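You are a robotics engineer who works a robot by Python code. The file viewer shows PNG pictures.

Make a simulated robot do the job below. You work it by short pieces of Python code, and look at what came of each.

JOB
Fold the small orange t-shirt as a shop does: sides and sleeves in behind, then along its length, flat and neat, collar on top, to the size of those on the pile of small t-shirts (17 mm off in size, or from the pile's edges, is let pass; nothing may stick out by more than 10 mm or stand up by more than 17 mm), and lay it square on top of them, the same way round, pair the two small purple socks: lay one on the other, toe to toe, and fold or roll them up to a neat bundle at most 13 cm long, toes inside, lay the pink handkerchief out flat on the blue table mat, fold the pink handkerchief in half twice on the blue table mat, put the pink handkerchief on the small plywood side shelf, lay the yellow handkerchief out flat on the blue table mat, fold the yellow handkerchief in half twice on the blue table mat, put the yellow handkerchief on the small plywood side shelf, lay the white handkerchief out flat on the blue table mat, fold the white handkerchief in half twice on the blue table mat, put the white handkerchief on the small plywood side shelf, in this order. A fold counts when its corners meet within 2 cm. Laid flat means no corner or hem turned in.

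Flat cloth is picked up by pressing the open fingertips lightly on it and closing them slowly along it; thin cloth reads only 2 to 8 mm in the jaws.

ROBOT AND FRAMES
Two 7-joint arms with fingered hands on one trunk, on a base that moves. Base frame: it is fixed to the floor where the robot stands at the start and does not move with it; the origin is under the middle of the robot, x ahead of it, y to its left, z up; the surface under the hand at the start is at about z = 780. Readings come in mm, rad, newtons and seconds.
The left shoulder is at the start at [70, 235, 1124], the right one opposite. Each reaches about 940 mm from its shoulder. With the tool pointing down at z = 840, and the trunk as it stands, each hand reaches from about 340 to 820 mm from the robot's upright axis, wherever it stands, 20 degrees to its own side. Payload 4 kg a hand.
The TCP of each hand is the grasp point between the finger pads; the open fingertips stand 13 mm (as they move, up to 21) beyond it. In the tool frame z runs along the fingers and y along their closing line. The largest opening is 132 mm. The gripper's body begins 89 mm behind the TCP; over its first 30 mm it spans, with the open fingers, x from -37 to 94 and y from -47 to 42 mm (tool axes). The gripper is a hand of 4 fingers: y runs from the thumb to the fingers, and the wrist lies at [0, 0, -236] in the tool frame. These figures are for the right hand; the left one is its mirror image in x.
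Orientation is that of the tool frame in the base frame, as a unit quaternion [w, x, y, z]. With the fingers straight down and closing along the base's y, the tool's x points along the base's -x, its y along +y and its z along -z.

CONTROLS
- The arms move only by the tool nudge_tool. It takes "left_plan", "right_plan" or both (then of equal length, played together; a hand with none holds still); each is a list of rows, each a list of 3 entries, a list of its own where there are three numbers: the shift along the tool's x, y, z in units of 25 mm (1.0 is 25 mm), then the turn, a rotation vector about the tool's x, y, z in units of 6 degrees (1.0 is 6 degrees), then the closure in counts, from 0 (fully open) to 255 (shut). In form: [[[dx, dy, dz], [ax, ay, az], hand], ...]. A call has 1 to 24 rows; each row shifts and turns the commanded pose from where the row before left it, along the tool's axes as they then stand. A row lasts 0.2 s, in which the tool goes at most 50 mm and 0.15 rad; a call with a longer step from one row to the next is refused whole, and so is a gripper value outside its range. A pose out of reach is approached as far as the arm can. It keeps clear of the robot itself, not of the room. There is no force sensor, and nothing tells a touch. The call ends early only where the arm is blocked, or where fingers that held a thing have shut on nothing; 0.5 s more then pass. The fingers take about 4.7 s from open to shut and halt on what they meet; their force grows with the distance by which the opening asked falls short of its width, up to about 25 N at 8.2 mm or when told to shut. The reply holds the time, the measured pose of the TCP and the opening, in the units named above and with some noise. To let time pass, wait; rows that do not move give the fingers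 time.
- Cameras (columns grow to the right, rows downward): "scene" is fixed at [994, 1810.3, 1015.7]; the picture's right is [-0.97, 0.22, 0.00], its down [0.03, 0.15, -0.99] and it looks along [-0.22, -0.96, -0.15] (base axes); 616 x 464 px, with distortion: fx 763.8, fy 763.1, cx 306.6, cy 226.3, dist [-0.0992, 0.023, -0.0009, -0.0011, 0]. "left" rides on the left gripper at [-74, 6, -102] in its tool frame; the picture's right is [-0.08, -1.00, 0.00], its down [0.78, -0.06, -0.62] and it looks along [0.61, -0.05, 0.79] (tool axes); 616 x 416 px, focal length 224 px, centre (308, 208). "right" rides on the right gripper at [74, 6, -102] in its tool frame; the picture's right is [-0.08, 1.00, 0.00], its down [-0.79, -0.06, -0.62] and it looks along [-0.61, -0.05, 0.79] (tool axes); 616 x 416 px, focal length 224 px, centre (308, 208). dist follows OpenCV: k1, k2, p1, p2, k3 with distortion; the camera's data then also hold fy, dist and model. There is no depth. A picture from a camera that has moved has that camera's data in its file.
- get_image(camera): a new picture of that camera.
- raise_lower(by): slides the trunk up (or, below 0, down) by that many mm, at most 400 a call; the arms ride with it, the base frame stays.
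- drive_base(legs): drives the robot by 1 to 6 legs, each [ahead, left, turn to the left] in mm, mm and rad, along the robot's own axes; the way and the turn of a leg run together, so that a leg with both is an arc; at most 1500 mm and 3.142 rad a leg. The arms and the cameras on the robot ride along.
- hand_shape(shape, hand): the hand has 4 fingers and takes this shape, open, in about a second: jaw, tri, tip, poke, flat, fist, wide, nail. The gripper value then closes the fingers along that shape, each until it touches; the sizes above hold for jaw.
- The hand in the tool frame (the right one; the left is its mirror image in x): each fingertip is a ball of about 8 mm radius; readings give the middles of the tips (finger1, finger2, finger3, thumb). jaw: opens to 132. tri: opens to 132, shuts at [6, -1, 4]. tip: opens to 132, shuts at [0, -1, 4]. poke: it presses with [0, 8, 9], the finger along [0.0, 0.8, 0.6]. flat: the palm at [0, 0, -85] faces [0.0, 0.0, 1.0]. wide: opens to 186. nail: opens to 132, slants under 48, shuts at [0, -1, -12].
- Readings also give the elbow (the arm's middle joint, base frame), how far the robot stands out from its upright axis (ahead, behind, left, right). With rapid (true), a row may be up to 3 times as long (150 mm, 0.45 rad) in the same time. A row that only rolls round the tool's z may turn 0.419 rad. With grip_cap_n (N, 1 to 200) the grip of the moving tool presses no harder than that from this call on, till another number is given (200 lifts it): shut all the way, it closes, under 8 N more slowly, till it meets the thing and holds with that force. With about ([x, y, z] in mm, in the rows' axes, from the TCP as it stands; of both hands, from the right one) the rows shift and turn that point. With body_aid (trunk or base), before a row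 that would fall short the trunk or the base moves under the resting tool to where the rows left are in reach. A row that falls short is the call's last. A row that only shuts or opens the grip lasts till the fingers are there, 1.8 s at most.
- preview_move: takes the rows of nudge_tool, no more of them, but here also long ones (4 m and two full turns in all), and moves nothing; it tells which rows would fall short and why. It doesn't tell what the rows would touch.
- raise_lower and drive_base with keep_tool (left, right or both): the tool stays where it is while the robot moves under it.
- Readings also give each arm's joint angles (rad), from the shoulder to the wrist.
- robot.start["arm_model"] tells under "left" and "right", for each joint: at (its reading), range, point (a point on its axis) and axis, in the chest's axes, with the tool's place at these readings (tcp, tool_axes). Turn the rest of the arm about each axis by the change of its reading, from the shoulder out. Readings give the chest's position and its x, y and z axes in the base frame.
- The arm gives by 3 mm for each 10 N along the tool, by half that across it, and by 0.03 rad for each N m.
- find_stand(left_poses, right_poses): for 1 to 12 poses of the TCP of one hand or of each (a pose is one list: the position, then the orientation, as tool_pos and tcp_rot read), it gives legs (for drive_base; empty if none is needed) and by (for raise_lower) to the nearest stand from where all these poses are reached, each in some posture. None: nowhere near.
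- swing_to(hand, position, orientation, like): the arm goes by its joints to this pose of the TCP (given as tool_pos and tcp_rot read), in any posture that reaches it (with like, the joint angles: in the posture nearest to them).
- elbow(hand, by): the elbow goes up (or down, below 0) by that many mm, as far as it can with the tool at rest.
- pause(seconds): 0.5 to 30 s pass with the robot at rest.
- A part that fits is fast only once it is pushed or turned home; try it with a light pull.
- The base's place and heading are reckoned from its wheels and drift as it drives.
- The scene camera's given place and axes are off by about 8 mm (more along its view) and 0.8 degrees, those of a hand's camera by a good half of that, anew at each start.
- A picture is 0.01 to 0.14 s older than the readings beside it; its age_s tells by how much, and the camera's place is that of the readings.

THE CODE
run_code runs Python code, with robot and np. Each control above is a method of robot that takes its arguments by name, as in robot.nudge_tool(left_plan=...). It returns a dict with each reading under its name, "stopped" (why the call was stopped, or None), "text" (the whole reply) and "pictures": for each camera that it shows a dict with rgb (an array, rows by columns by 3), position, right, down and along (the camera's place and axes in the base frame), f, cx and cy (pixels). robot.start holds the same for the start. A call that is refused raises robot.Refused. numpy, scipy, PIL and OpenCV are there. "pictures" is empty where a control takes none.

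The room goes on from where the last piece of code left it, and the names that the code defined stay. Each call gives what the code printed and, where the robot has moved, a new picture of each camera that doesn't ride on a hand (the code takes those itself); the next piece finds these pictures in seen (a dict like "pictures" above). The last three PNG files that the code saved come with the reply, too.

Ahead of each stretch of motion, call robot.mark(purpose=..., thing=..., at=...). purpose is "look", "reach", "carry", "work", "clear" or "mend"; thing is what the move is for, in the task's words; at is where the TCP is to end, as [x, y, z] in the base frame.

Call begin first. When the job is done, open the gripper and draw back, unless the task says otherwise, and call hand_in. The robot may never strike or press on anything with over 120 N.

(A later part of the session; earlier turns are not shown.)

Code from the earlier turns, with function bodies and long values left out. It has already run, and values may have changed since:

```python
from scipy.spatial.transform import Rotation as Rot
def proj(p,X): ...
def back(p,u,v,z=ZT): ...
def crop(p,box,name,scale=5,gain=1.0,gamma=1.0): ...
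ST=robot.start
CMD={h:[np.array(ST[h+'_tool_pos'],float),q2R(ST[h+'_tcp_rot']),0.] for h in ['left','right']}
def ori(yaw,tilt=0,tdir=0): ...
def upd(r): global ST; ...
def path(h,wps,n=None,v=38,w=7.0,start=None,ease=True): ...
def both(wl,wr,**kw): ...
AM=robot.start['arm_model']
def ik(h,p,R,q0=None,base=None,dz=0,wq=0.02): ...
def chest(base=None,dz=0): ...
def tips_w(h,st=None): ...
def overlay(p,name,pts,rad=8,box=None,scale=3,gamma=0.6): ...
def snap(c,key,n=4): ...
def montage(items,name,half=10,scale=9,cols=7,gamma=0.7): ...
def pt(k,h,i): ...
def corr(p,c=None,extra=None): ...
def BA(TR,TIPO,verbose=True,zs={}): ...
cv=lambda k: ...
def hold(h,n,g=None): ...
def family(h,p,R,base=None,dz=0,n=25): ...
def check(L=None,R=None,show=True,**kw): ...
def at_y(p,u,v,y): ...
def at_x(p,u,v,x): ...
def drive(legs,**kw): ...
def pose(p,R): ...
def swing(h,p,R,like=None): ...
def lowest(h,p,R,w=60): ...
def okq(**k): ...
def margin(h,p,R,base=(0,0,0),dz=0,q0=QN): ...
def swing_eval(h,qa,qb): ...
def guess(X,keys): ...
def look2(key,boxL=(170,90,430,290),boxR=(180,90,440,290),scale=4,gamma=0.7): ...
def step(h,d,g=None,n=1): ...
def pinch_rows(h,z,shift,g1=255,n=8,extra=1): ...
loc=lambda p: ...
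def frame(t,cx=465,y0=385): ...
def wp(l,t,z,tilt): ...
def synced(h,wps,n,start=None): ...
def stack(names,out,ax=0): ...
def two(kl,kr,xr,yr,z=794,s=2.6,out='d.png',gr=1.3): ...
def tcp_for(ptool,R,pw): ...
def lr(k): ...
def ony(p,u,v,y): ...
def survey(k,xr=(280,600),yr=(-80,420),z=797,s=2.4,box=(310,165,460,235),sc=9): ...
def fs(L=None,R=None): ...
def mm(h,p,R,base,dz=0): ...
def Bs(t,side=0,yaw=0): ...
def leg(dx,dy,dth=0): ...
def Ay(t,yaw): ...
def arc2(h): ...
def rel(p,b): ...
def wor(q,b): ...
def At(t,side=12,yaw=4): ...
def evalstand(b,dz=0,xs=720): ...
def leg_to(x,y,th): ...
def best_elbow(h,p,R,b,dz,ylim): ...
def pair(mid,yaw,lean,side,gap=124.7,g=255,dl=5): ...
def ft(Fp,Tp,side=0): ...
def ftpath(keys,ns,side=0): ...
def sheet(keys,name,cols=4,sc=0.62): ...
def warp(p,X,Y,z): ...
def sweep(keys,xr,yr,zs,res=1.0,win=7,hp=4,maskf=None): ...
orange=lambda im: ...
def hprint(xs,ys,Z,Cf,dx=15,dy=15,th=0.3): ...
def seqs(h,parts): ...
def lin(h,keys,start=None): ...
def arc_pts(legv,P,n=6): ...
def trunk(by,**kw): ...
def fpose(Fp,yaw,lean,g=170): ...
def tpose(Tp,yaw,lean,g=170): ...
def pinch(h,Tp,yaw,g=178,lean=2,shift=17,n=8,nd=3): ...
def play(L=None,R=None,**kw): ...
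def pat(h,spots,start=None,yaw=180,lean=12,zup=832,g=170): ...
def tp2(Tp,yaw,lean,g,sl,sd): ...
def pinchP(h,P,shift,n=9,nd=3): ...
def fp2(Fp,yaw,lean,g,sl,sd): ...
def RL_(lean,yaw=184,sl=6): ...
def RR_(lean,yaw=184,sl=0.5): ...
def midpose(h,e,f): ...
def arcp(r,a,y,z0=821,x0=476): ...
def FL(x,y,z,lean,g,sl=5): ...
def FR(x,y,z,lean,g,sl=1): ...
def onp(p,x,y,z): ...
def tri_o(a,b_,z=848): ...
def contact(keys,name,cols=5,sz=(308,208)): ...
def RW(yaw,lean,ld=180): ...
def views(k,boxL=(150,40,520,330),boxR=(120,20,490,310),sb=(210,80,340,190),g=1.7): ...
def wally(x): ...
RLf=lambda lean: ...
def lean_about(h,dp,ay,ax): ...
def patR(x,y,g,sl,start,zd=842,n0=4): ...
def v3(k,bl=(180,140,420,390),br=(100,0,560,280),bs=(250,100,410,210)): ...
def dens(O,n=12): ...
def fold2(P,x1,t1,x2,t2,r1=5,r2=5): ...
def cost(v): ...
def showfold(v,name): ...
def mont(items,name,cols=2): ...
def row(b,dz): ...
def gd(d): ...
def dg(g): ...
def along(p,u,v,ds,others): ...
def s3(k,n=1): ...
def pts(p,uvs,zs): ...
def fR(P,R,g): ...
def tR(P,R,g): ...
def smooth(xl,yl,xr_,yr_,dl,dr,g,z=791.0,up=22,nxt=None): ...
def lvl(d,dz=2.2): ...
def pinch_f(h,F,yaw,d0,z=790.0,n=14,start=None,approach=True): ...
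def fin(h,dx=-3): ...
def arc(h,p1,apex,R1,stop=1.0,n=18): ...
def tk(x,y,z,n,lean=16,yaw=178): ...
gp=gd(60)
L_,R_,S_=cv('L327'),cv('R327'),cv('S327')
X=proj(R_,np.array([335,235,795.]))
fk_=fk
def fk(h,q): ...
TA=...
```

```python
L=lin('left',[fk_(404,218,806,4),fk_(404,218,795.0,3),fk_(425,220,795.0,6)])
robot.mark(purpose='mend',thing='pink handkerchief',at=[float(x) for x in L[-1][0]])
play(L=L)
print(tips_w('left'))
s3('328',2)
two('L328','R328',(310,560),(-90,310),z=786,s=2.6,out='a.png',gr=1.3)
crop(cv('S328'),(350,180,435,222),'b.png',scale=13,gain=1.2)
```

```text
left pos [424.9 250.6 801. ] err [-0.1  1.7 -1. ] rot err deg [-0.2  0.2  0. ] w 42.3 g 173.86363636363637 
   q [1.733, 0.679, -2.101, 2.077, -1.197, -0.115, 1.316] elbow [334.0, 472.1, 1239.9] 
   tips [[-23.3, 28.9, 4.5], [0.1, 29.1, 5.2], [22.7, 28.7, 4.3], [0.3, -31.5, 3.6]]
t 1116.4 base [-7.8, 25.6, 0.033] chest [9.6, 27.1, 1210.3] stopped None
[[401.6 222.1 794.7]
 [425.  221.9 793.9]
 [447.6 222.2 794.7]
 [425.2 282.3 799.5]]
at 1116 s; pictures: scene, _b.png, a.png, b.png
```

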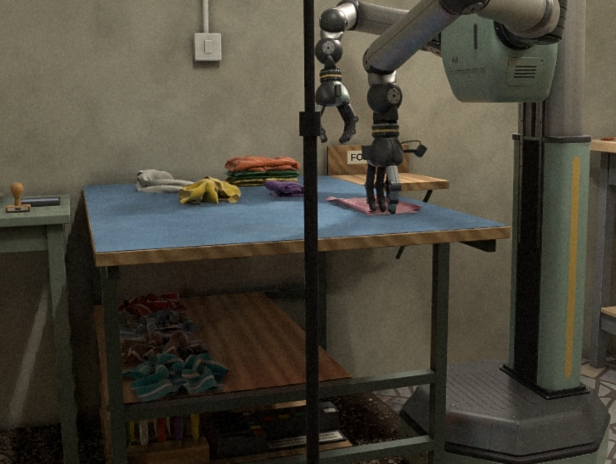

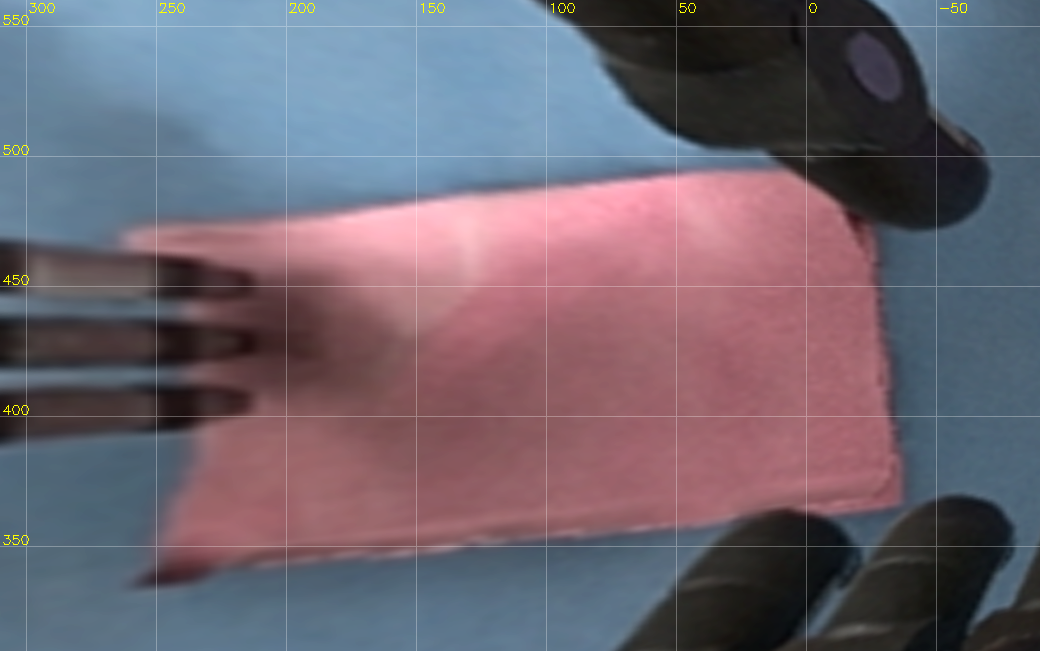

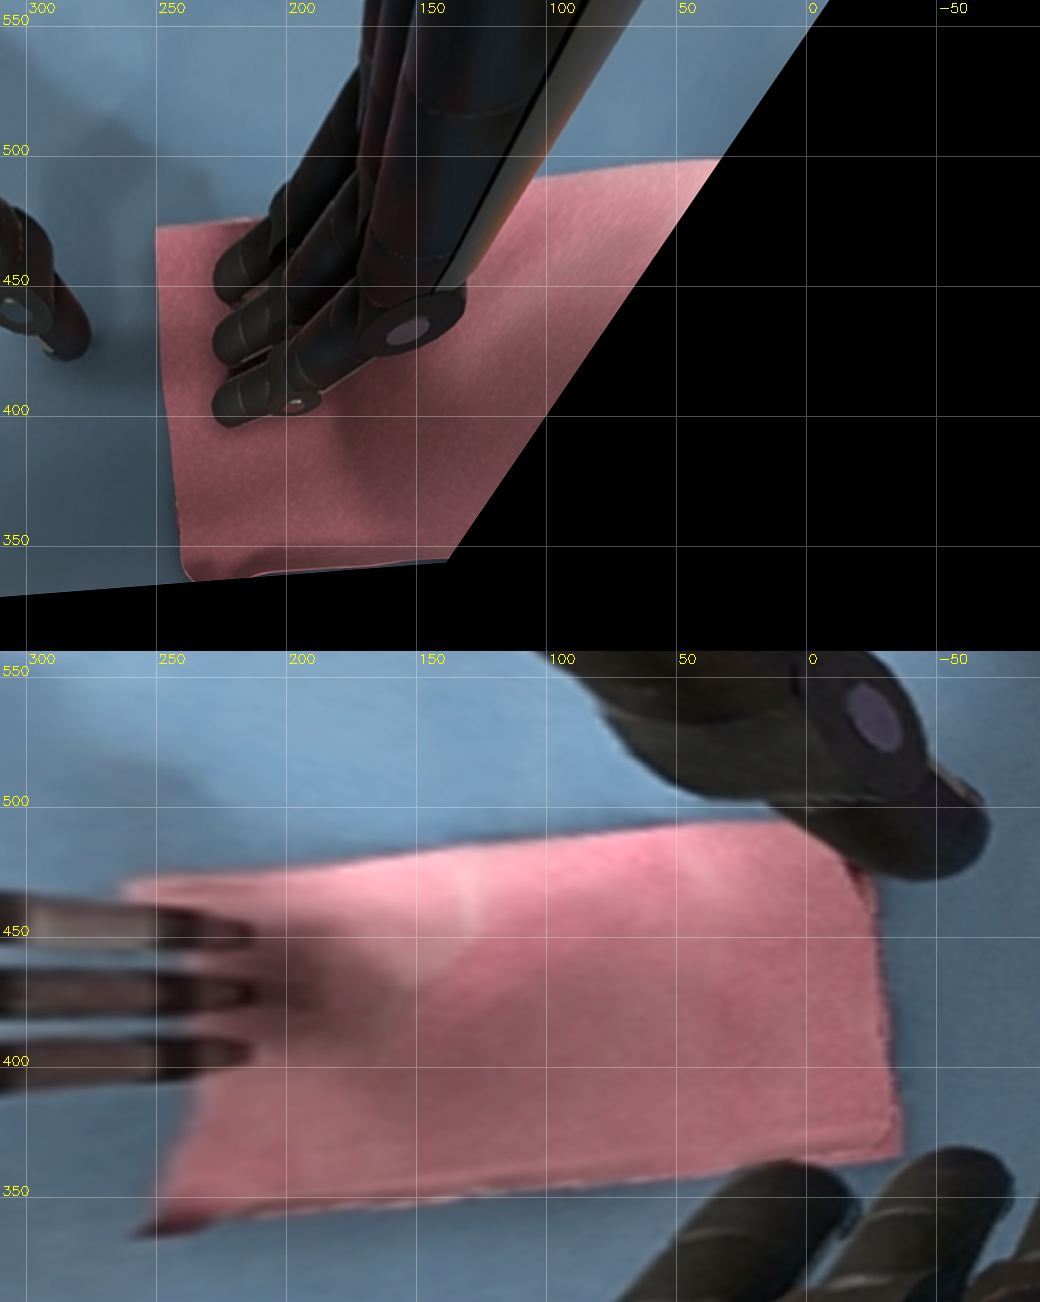

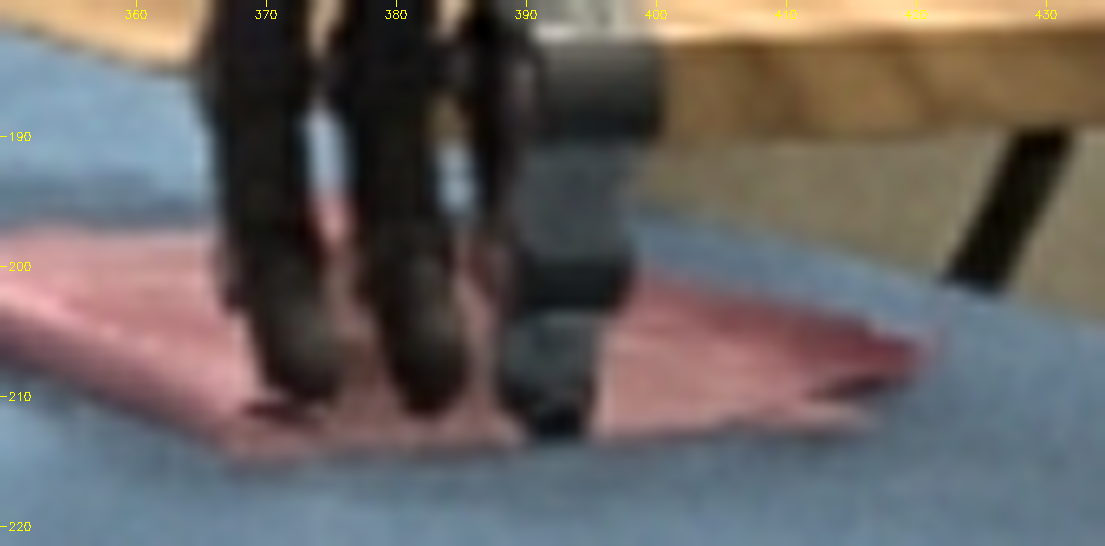

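```python
L=lin('left',[fk_(420,220,800,1),fk_(398,219,800,3),fk_(398,219,792.8,2),fk_(398,219,792.8,1),fk_(417,221,792.8,6)])
robot.mark(purpose='mend',thing='pink handkerchief',at=[float(x) for x in L[-1][0]])
play(L=L)
print(tips_w('left'))
s3('329',2)
two('L329','R329',(310,560),(-90,310),z=786,s=2.6,out='a.png',gr=1.3)
crop(cv('S329'),(350,180,435,222),'b.png',scale=13,gain=1.2)
```

```text
left pos [416.7 250.9 799.8] err [-0.3  1.  -0. ] rot err deg [-0.3  0.1  0. ] w 42.0 g 173.86363636363637 
   q [1.737, 0.686, -2.114, 2.105, -1.189, -0.131, 1.333] elbow [332.9, 474.1, 1241.0] 
   tips [[-23.3, 28.9, 4.5], [0.1, 29.1, 5.2], [22.7, 28.7, 4.3], [0.3, -31.5, 3.6]]
t 1119.5 base [-7.8, 25.6, 0.033] chest [9.3, 27.1, 1210.4] stopped None
[[393.4 222.3 793.5]
 [416.8 222.2 792.7]
 [439.4 222.5 793.6]
 [417.  282.6 798.2]]
at 1119 s; pictures: scene, _b.png, a.png, b.png
```

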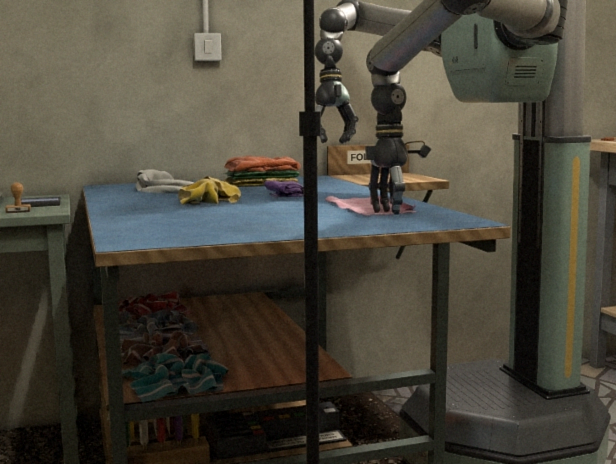

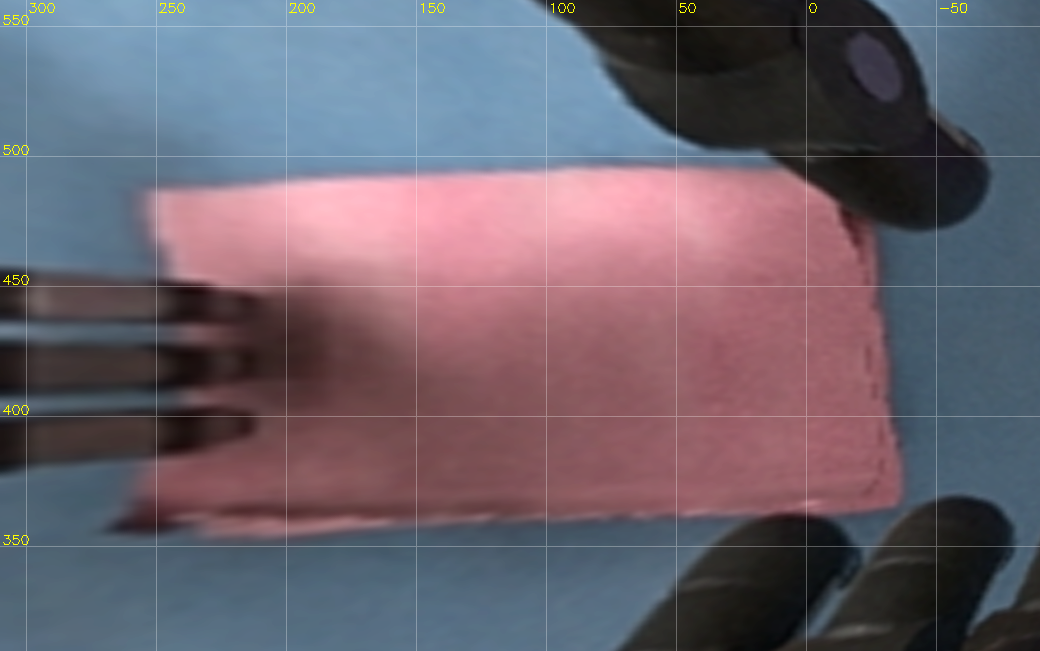

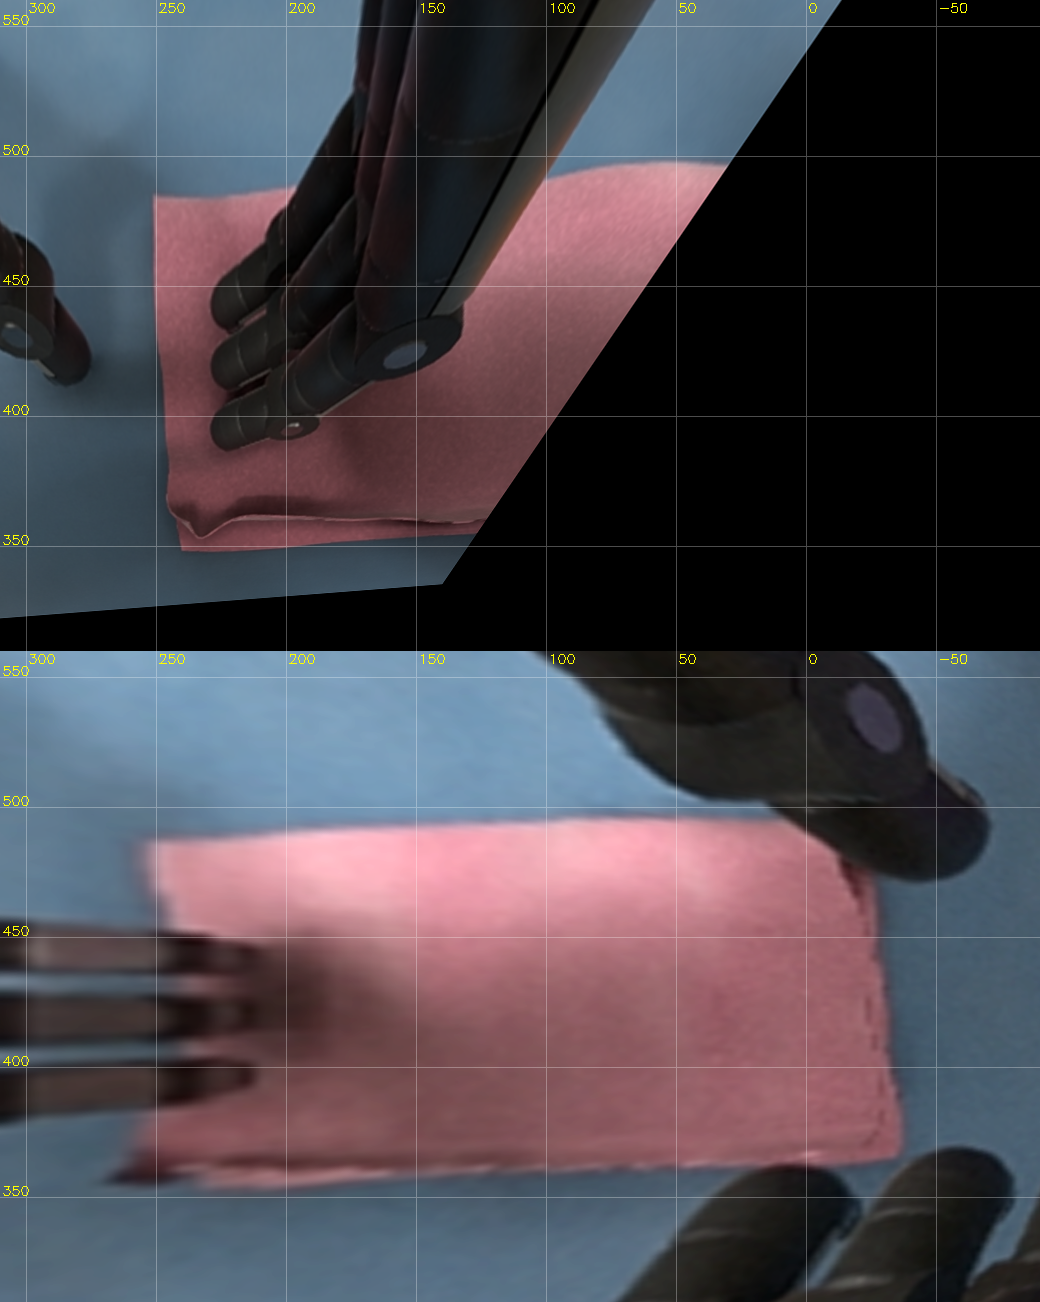

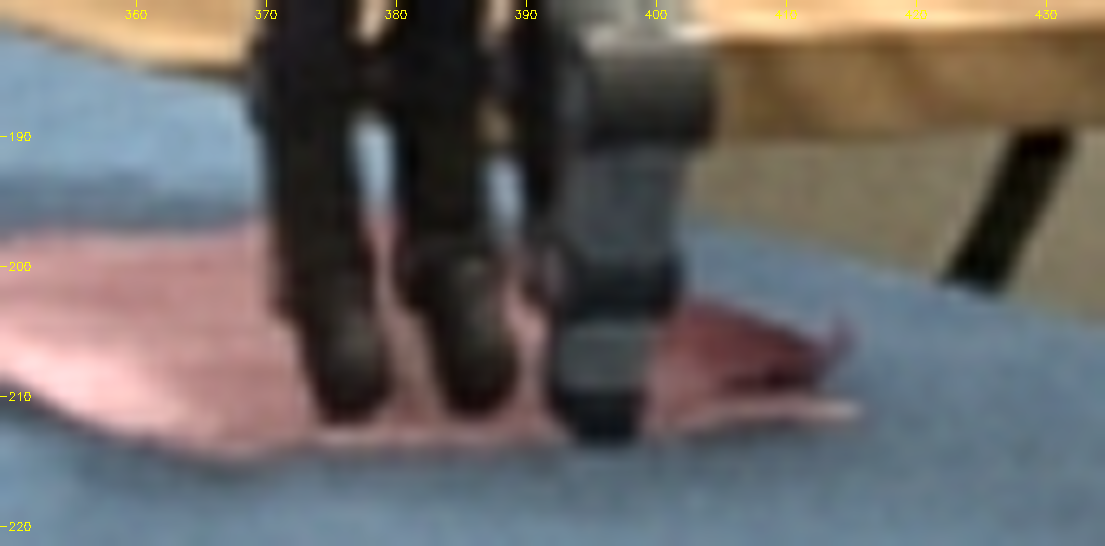

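```python
L=lin('left',[fk_(417,219,803,2),fk_(416,203,812,3,lean=0,yaw=274,g=gd(57))])
robot.mark(purpose='reach',thing='pink handkerchief',at=[414,213,795])
play(L=L,quiet=True)
robot.pause(seconds=1.0)
s3('330',2)
crop(cv('S330'),(350,180,435,222),'b.png',scale=13,gain=1.2)
L=pinch_f('left',(418,201),274,57,z=790.2)
play(L=L[:13])
print(tips_w('left'))
s3('331',2)
crop(cv('L331'),(200,40,420,290),'a.png',scale=4,gain=1.5)
crop(cv('S331'),(350,180,435,222),'c.png',scale=13,gain=1.2)
```

```text
left pos [418.  218.6 795. ] err [1.2 0.7 0.9] rot err deg [-0.2  0.2 -0.2] w 18.5 g 222.71103896103895 
   q [1.682, 0.73, -2.061, 2.101, -1.101, -0.127, 1.346] elbow [324.9, 484.9, 1225.9] 
   tips [[-23.1, 14.1, 3.7], [0.5, 14.0, 3.4], [23.5, 13.3, 3.4], [-0.2, -11.0, 0.0]]
t 1125.0 base [-7.7, 25.6, 0.033] chest [9.2, 27.0, 1210.4] stopped None
[[395.9 202.8 792.3]
 [419.4 204.5 792.5]
 [442.3 206.7 792.4]
 [417.1 229.5 794.3]]
at 1126 s; pictures: scene, b.png, a.png, c.png
```

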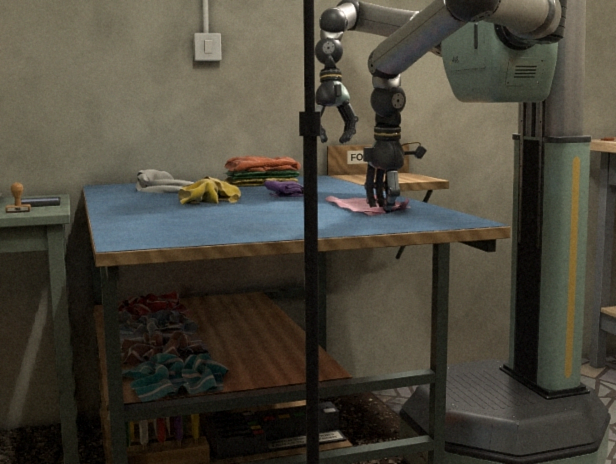

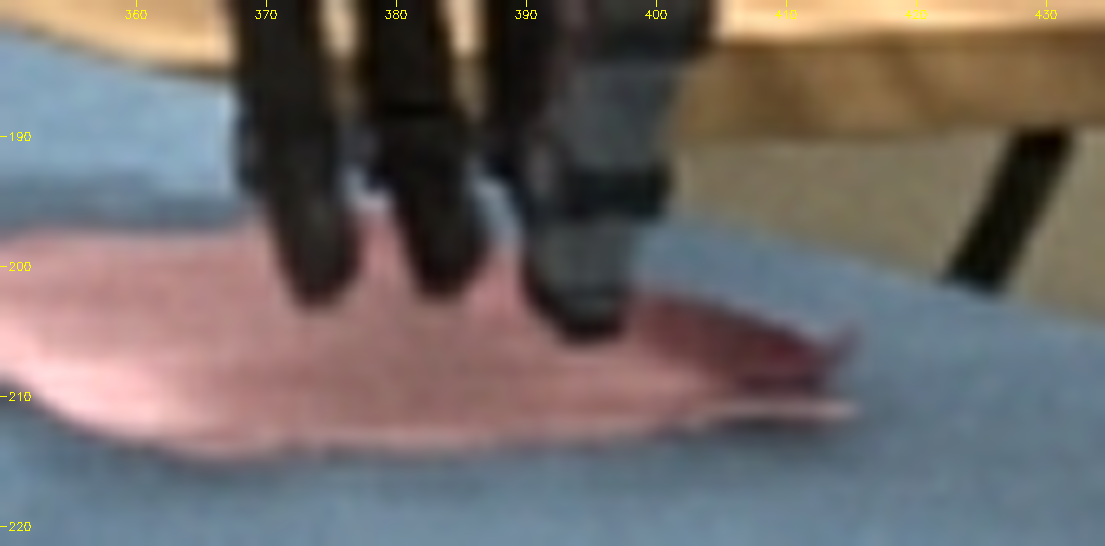

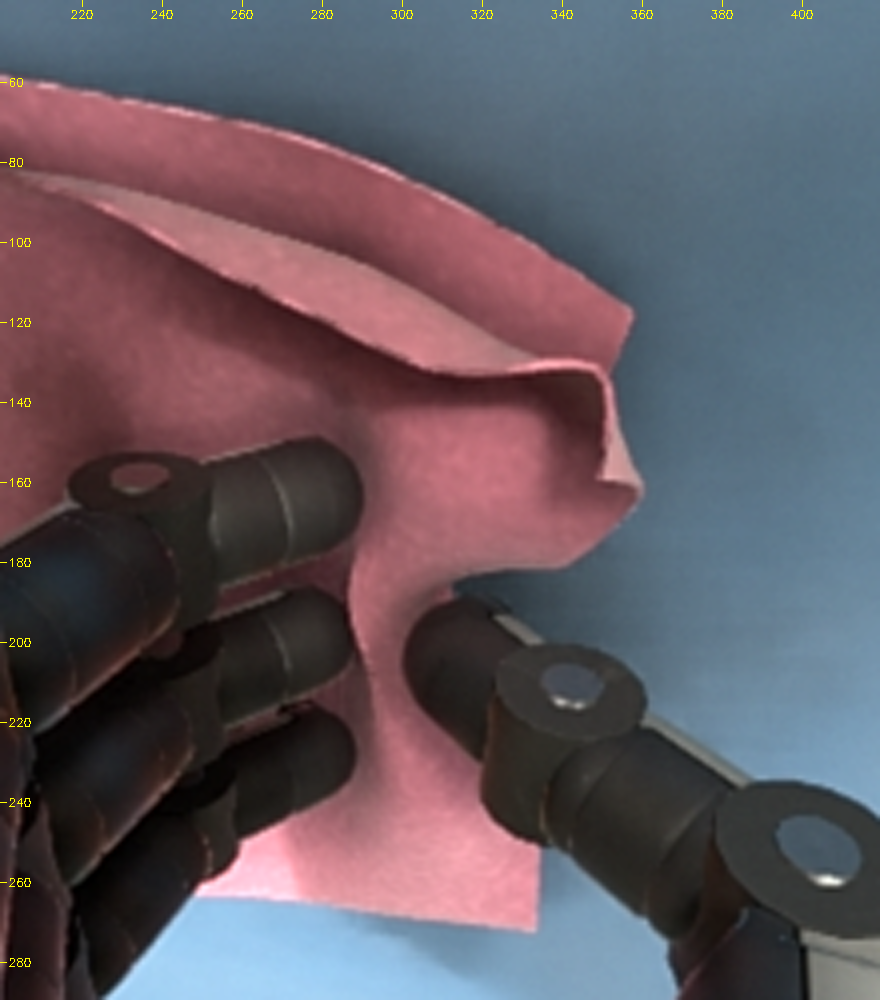

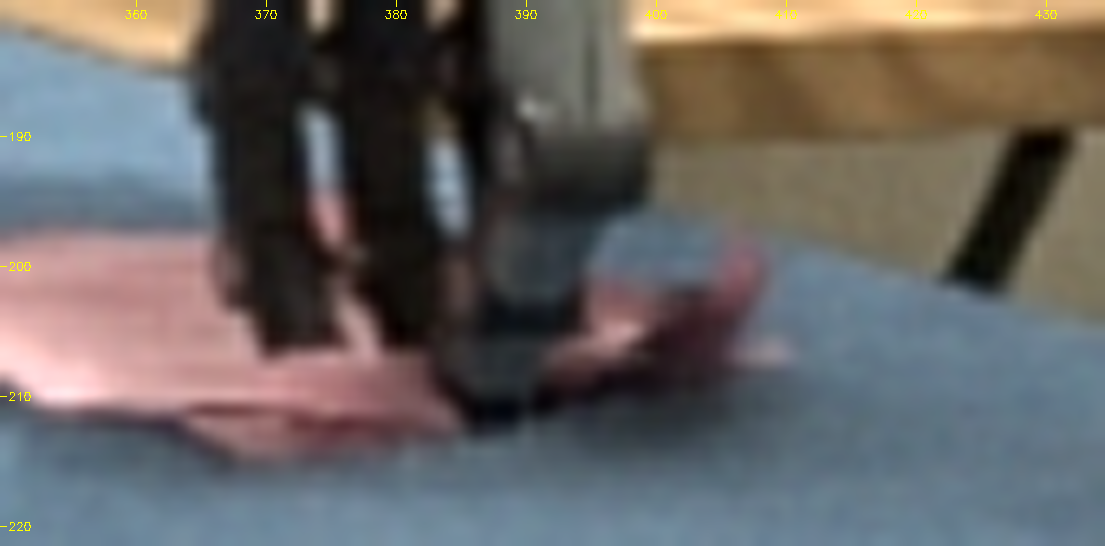

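```python
p,R_,_=CMD['left']; k=(p+[0.4,-5,1.5],R_,255)
L=lin('left',[k+(3,),k+(3,),(k[0]+[1,-14,34],ori(274),255,4)])
robot.mark(purpose='work',thing='pink handkerchief',at=[float(x) for x in L[-1][0]])
play(L=L)
s3('332',2)
crop(cv('L332'),(130,0,430,300),'a.png',scale=3.3,gain=1.5) if False else crop(cv('L332'),(130,0,430,300),'a.png',scale=3,gain=1.5)
crop(cv('S332'),(340,170,435,222),'c.png',scale=12,gain=1.2)
crop(cv('R332'),(260,170,380,310),'b.png',scale=7,gain=1.3)
```

```text
left pos [418.2 199.9 829.4] err [-0.   1.  -0.2] rot err deg [ 0.1  0.  -0.1] w 4.5 g 255.0 
   q [1.761, 0.623, -2.028, 2.131, -1.197, -0.063, 1.497] elbow [345.0, 455.1, 1252.0] 
   tips [[-23.0, 4.7, 3.1], [0.5, 11.4, 4.3], [22.9, 5.0, 4.2], [-0.3, -5.8, 1.3]]
t 1128.1 base [-7.7, 25.6, 0.033] chest [9.4, 26.7, 1210.0] stopped None
at 1128 s; pictures: scene, a.png, c.png, b.png
```

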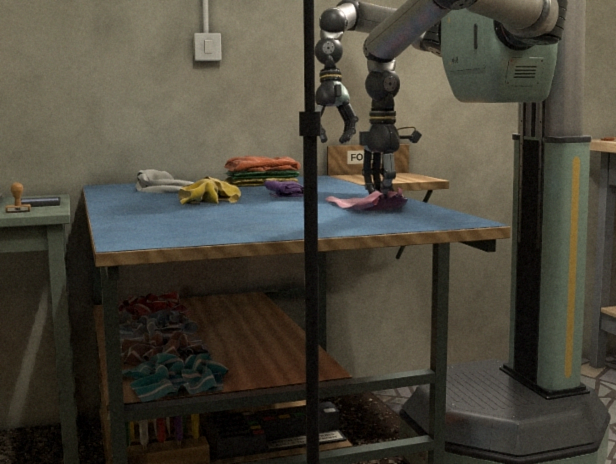

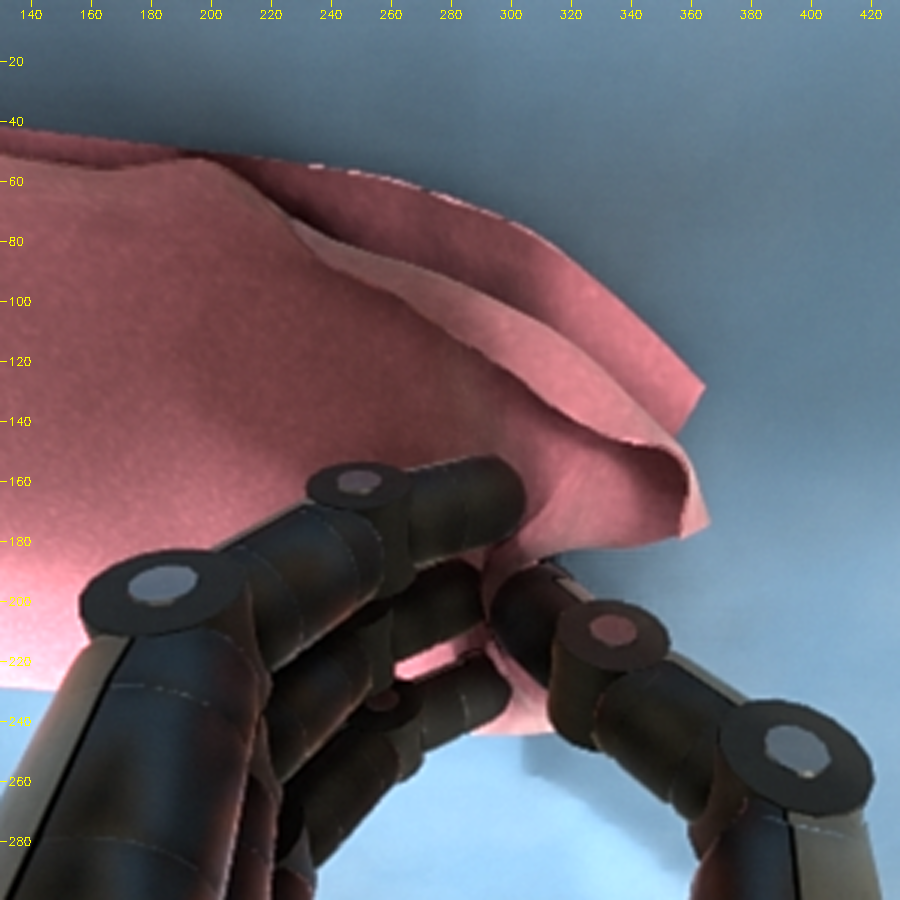

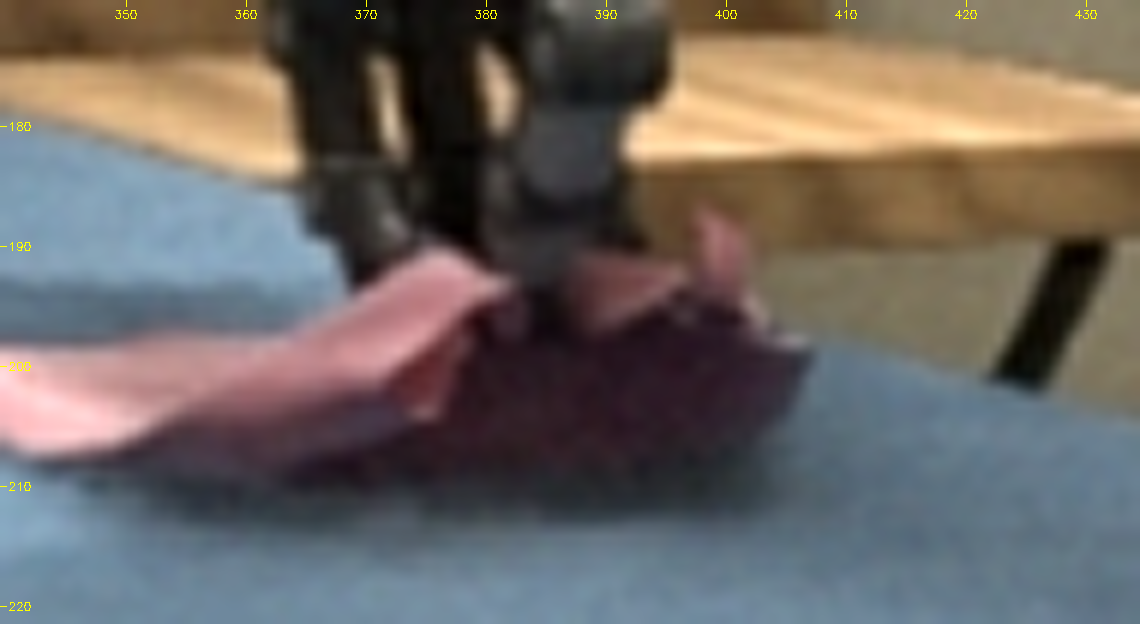

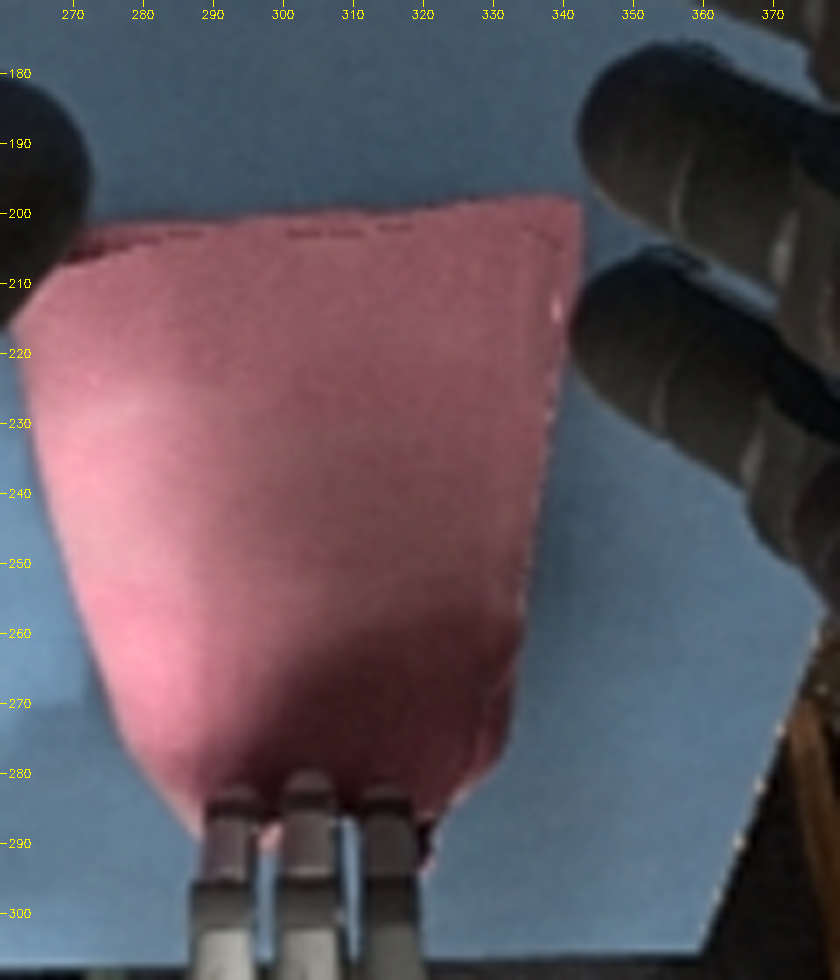

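```python
B=ST['robot x, y, heading']
for t in (30,45,60):
    m=margin('left',np.array([428,0,815.]),ori(275,t,95),base=B); print(t,np.round(m[0],2),np.round(m[1],2),np.round(m[2]))
for P_,y_ in [((400,-380,960),250),((480,-330,980),230),((430,100,800),275),((200,-520,800),275),((200,-600,930),275),((200,-380,800),275),((330,-350,950),275)]:
    m=margin('right',np.array(P_,float),ori(y_),base=B); print(P_,np.round(m[0],2),np.round(m[1],2),np.round(m[2]))
print(AM['right']['range'])
```

```text
30 -0.2 [ 1.7 -0.4 -2.1  1.3 -1.5  0.4  1.7] [ 379.  111. 1236.]
45 -0.92 [ 1.8 -0.4 -2.2  1.4 -1.5  0.4  1.7] [ 379.  112. 1246.]
60 -1.63 [ 1.8 -0.4 -2.3  1.5 -1.5  0.5  1.7] [ 379.  113. 1254.]
(400, -380, 960) -0.07 [ 2.6  1.3 -2.6  2.2 -1.5  0.2 -2. ] [ 172. -536. 1293.]
(480, -330, 980) 0.11 [ 2.4  1.  -2.4  2.  -1.4  0.3 -1.6] [ 245. -490. 1337.]
(430, 100, 800) 0.35 [ 1.7 -0.  -2.   1.7 -1.1  0.1 -1.5] [ 425. -156. 1235.]
(200, -520, 800) 0.17 [-0.5  2.3 -1.   2.2  0.1  0.  -2.8] [ 214. -475. 1393.]
(200, -600, 930) 0.0 [-0.2  2.6 -1.3  2.1  0.   0.5 -2.9] [ 149. -423. 1476.]
(200, -380, 800) -0.06 [ 1.7  2.  -2.1  2.5 -1.4 -0.4 -2.7] [ -23. -541. 1171.]
(330, -350, 950) -0.3 [ 2.7  1.3 -2.6  2.5 -1.5  0.2 -2.2] [ 166. -539. 1288.]
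[[-1.15192, 2.96706], [-0.40143, 2.56563], [-2.56563, 2.56563], [0.03491, 2.51327], [-1.46608, 1.46608], [-2.00713, 2.00713], [-3.00197, 3.00197]]
at 1128 s; pictures: none, as the robot has not moved
```

```python
for b in [(-8,26,-0.15),(-8,26,-0.3),(-8,26,-0.45),(-8,-40,-0.15),(-8,-40,-0.3)]:
    print(b,[mm('left',np.array([428,0,815.]),ori(275,t,95),b) for t in (20,30,45,60)],[mm('left',np.array([418,200,830.]),ori(274),b)],
          [mm('right',np.array(P_,float),ori(95),b) for P_ in [(430,100,800),(200,-530,800),(200,-380,800),(200,-600,930)]],
          [np.round(margin('right',np.array(P_,float),ori(95),base=b)[2][1]) for P_ in [(200,-530,800),(200,-380,800),(200,-600,930)]])
b=B
print([mm('left',np.array([428,0,815.]),ori(275,t,95),b) for t in (10,15,20,25)],[mm('right',np.array(P_,float),ori(95),b) for P_ in [(430,100,800),(200,-530,800),(200,-380,800),(200,-600,930)]],[np.round(margin('right',np.array(P_,float),ori(95),base=b)[2][1]) for P_ in [(200,-530,800),(200,-380,800),(200,-600,930)]])
```

```text
(-8, 26, -0.15) [0.26, 0.09, -0.4, -1.11] [0.24] [0.15, 0.35, 0.03, 0.35] [np.float64(-559.0), np.float64(-571.0), np.float64(-527.0)]
(-8, 26, -0.3) [0.3, 0.23, 0.02, -0.67] [0.14] [0.0, 0.2, 0.11, -0.49] [np.float64(-569.0), np.float64(-574.0), np.float64(-571.0)]
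(-8, 26, -0.45) [0.28, 0.21, 0.09, -0.4] [0.05] [-0.41, 0.3, 0.2, 0.02] [np.float64(-572.0), np.float64(-566.0), np.float64(-564.0)]
(-8, -40, -0.15) [0.3, 0.23, 0.01, -0.68] [0.24] [0.0, 0.22, -0.21, 0.28] [np.float64(-629.0), np.float64(-628.0), np.float64(-589.0)]
(-8, -40, -0.3) [0.28, 0.21, 0.1, -0.34] [0.15] [-0.46, 0.21, 0.01, -0.47] [np.float64(-638.0), np.float64(-623.0), np.float64(-636.0)]
[0.24, 0.15, 0.05, 0.0] [0.35, 0.35, -0.06, 0.3] [np.float64(-531.0), np.float64(-541.0), np.float64(-502.0)]
at 1128 s; pictures: none, as the robot has not moved
```

```python
L=arc('left',(429,10,820),886,ori(275,15,95),n=20)
R=path('right',[((430,-240,950),ori(185,14,95),gp)],n=8)
robot.mark(purpose='work',thing='pink handkerchief',at=[429,10,820])
play(L=L,R=R)
s3('333',2)
two('L333','R333',(310,560),(-90,200),z=787,s=2.8,out='a.png',gr=1.3)
crop(cv('L333'),(130,0,480,300),'b.png',scale=3,gain=1.5)
crop(cv('S333'),(315,170,410,215),'c.png',scale=12,gain=1.2)
```

```text
left pos [429.5   9.9 819.4] err [ 0.5 -0.1 -0.6] rot err deg [ 0.1 -0.1 -0. ] w 3.8 g 255 
   q [1.812, -0.22, -2.107, 1.599, -1.241, 0.276, 1.808] elbow [386.1, 174.1, 1271.9] 
   tips [[-23.0, 4.7, 3.1], [0.5, 11.4, 4.3], [22.9, 5.0, 4.2], [-0.3, -5.8, 1.3]]
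right pos [ 428.7 -241.   947.9] err [-1.3 -1.  -2.1] rot err deg [-0.2 -0.4 -0.2] w 41.3 g 173.86363636363637 
   q [2.131, 1.213, -2.058, 2.215, -1.285, 0.3, -0.611] elbow [215.2, -517.2, 1274.0] 
   tips [[22.4, 28.3, 5.3], [-0.1, 28.4, 4.4], [-23.1, 29.4, 5.3], [-0.1, -30.4, 4.1]]
t 1132.9 base [-7.8, 25.6, 0.033] chest [9.5, 25.3, 1209.6] stopped None
at 1133 s; pictures: scene, a.png, b.png, c.png
```

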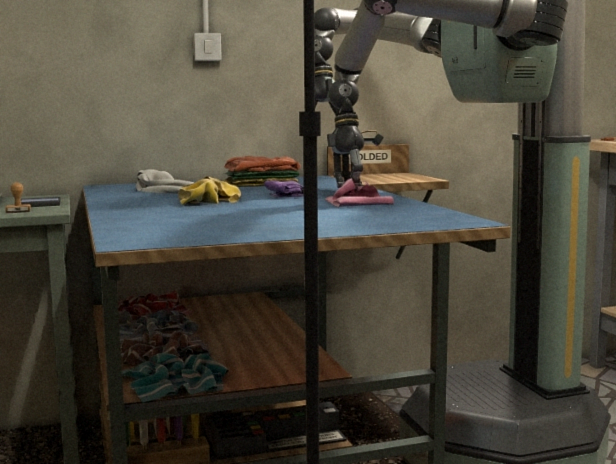

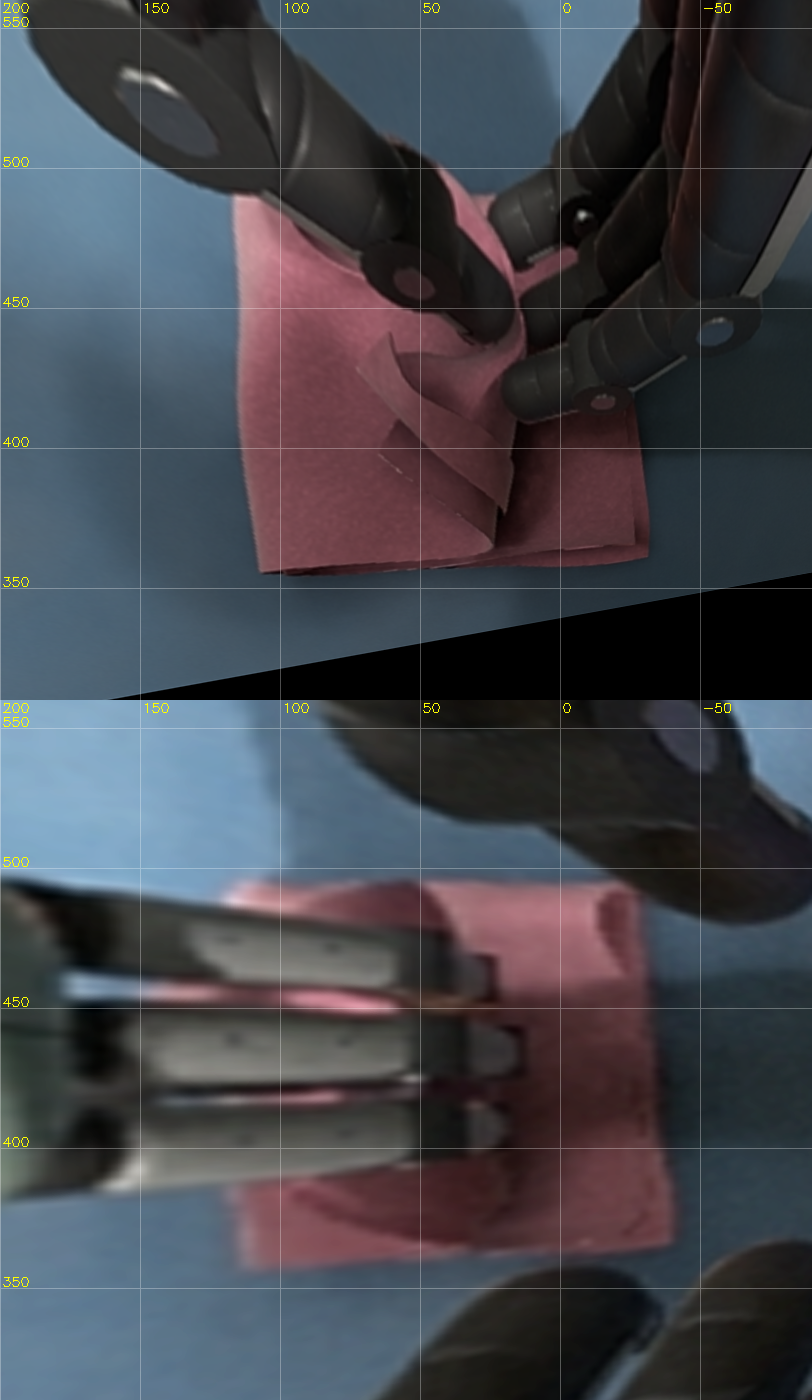

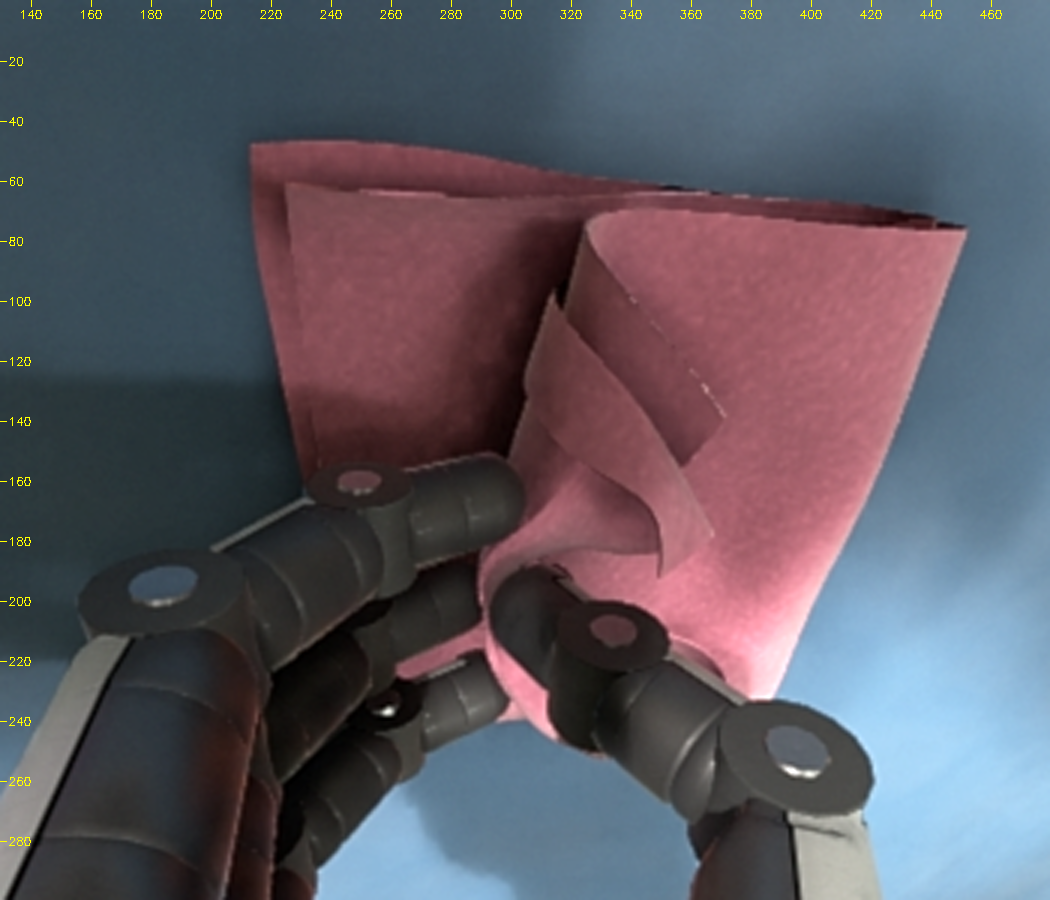

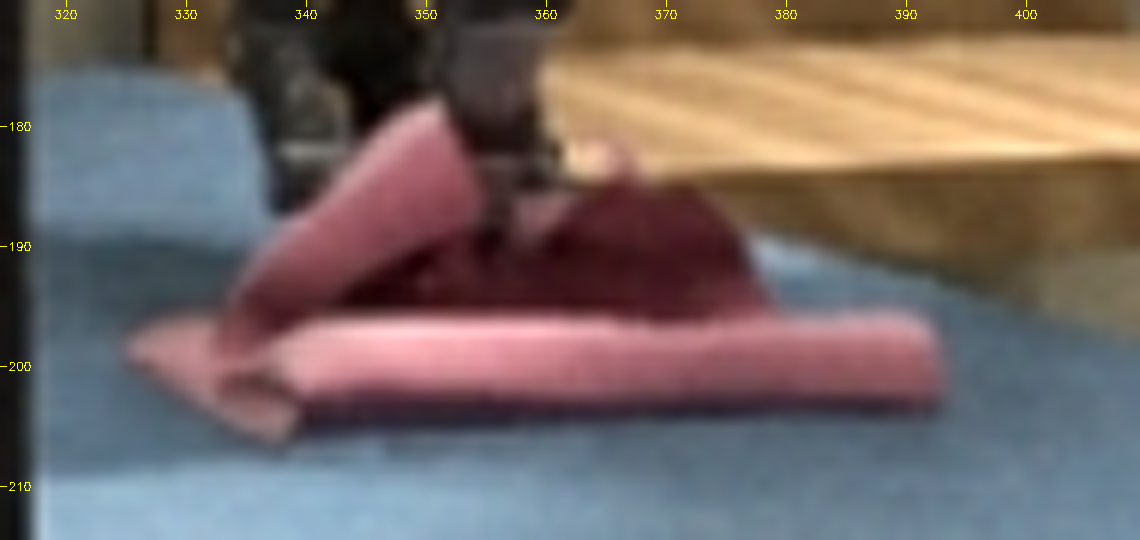

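```python
T=tips_w('left')[3]; print(T)
k=tpose((429,18,816),275,16,gd(80))
robot.mark(purpose='work',thing='pink handkerchief',at=[float(x) for x in k[0]])
play(L=lin('left',[tpose((429,18,817),275,-8,gd(30))+(3,),k+(8,)]))
s3('334',2)
crop(cv('L334'),(130,0,520,300),'b.png',scale=3,gain=1.5)
crop(cv('S334'),(315,170,410,215),'c.png',scale=12,gain=1.2)
crop(cv('R334'),(255,160,365,270),'a.png',scale=7,gain=1.3)
```

```text
[428.7  15.8 819.7]
left pos [431.8 -18.5 829.9] err [-0.5  1.4 -1. ] rot err deg [0.4 0.1 0.2] w 61.2 g 135.22727272727272 
   q [1.752, 0.211, -2.021, 1.927, -0.855, -0.031, 1.735] elbow [396.1, 322.1, 1257.8] 
   tips [[-22.5, 38.4, 4.8], [0.2, 39.1, 5.1], [22.9, 38.7, 4.5], [-0.3, -40.7, 4.2]]
t 1136.2 base [-7.8, 25.6, 0.033] chest [9.5, 25.8, 1210.0] stopped None
at 1136 s; pictures: scene, b.png, c.png, a.png
```

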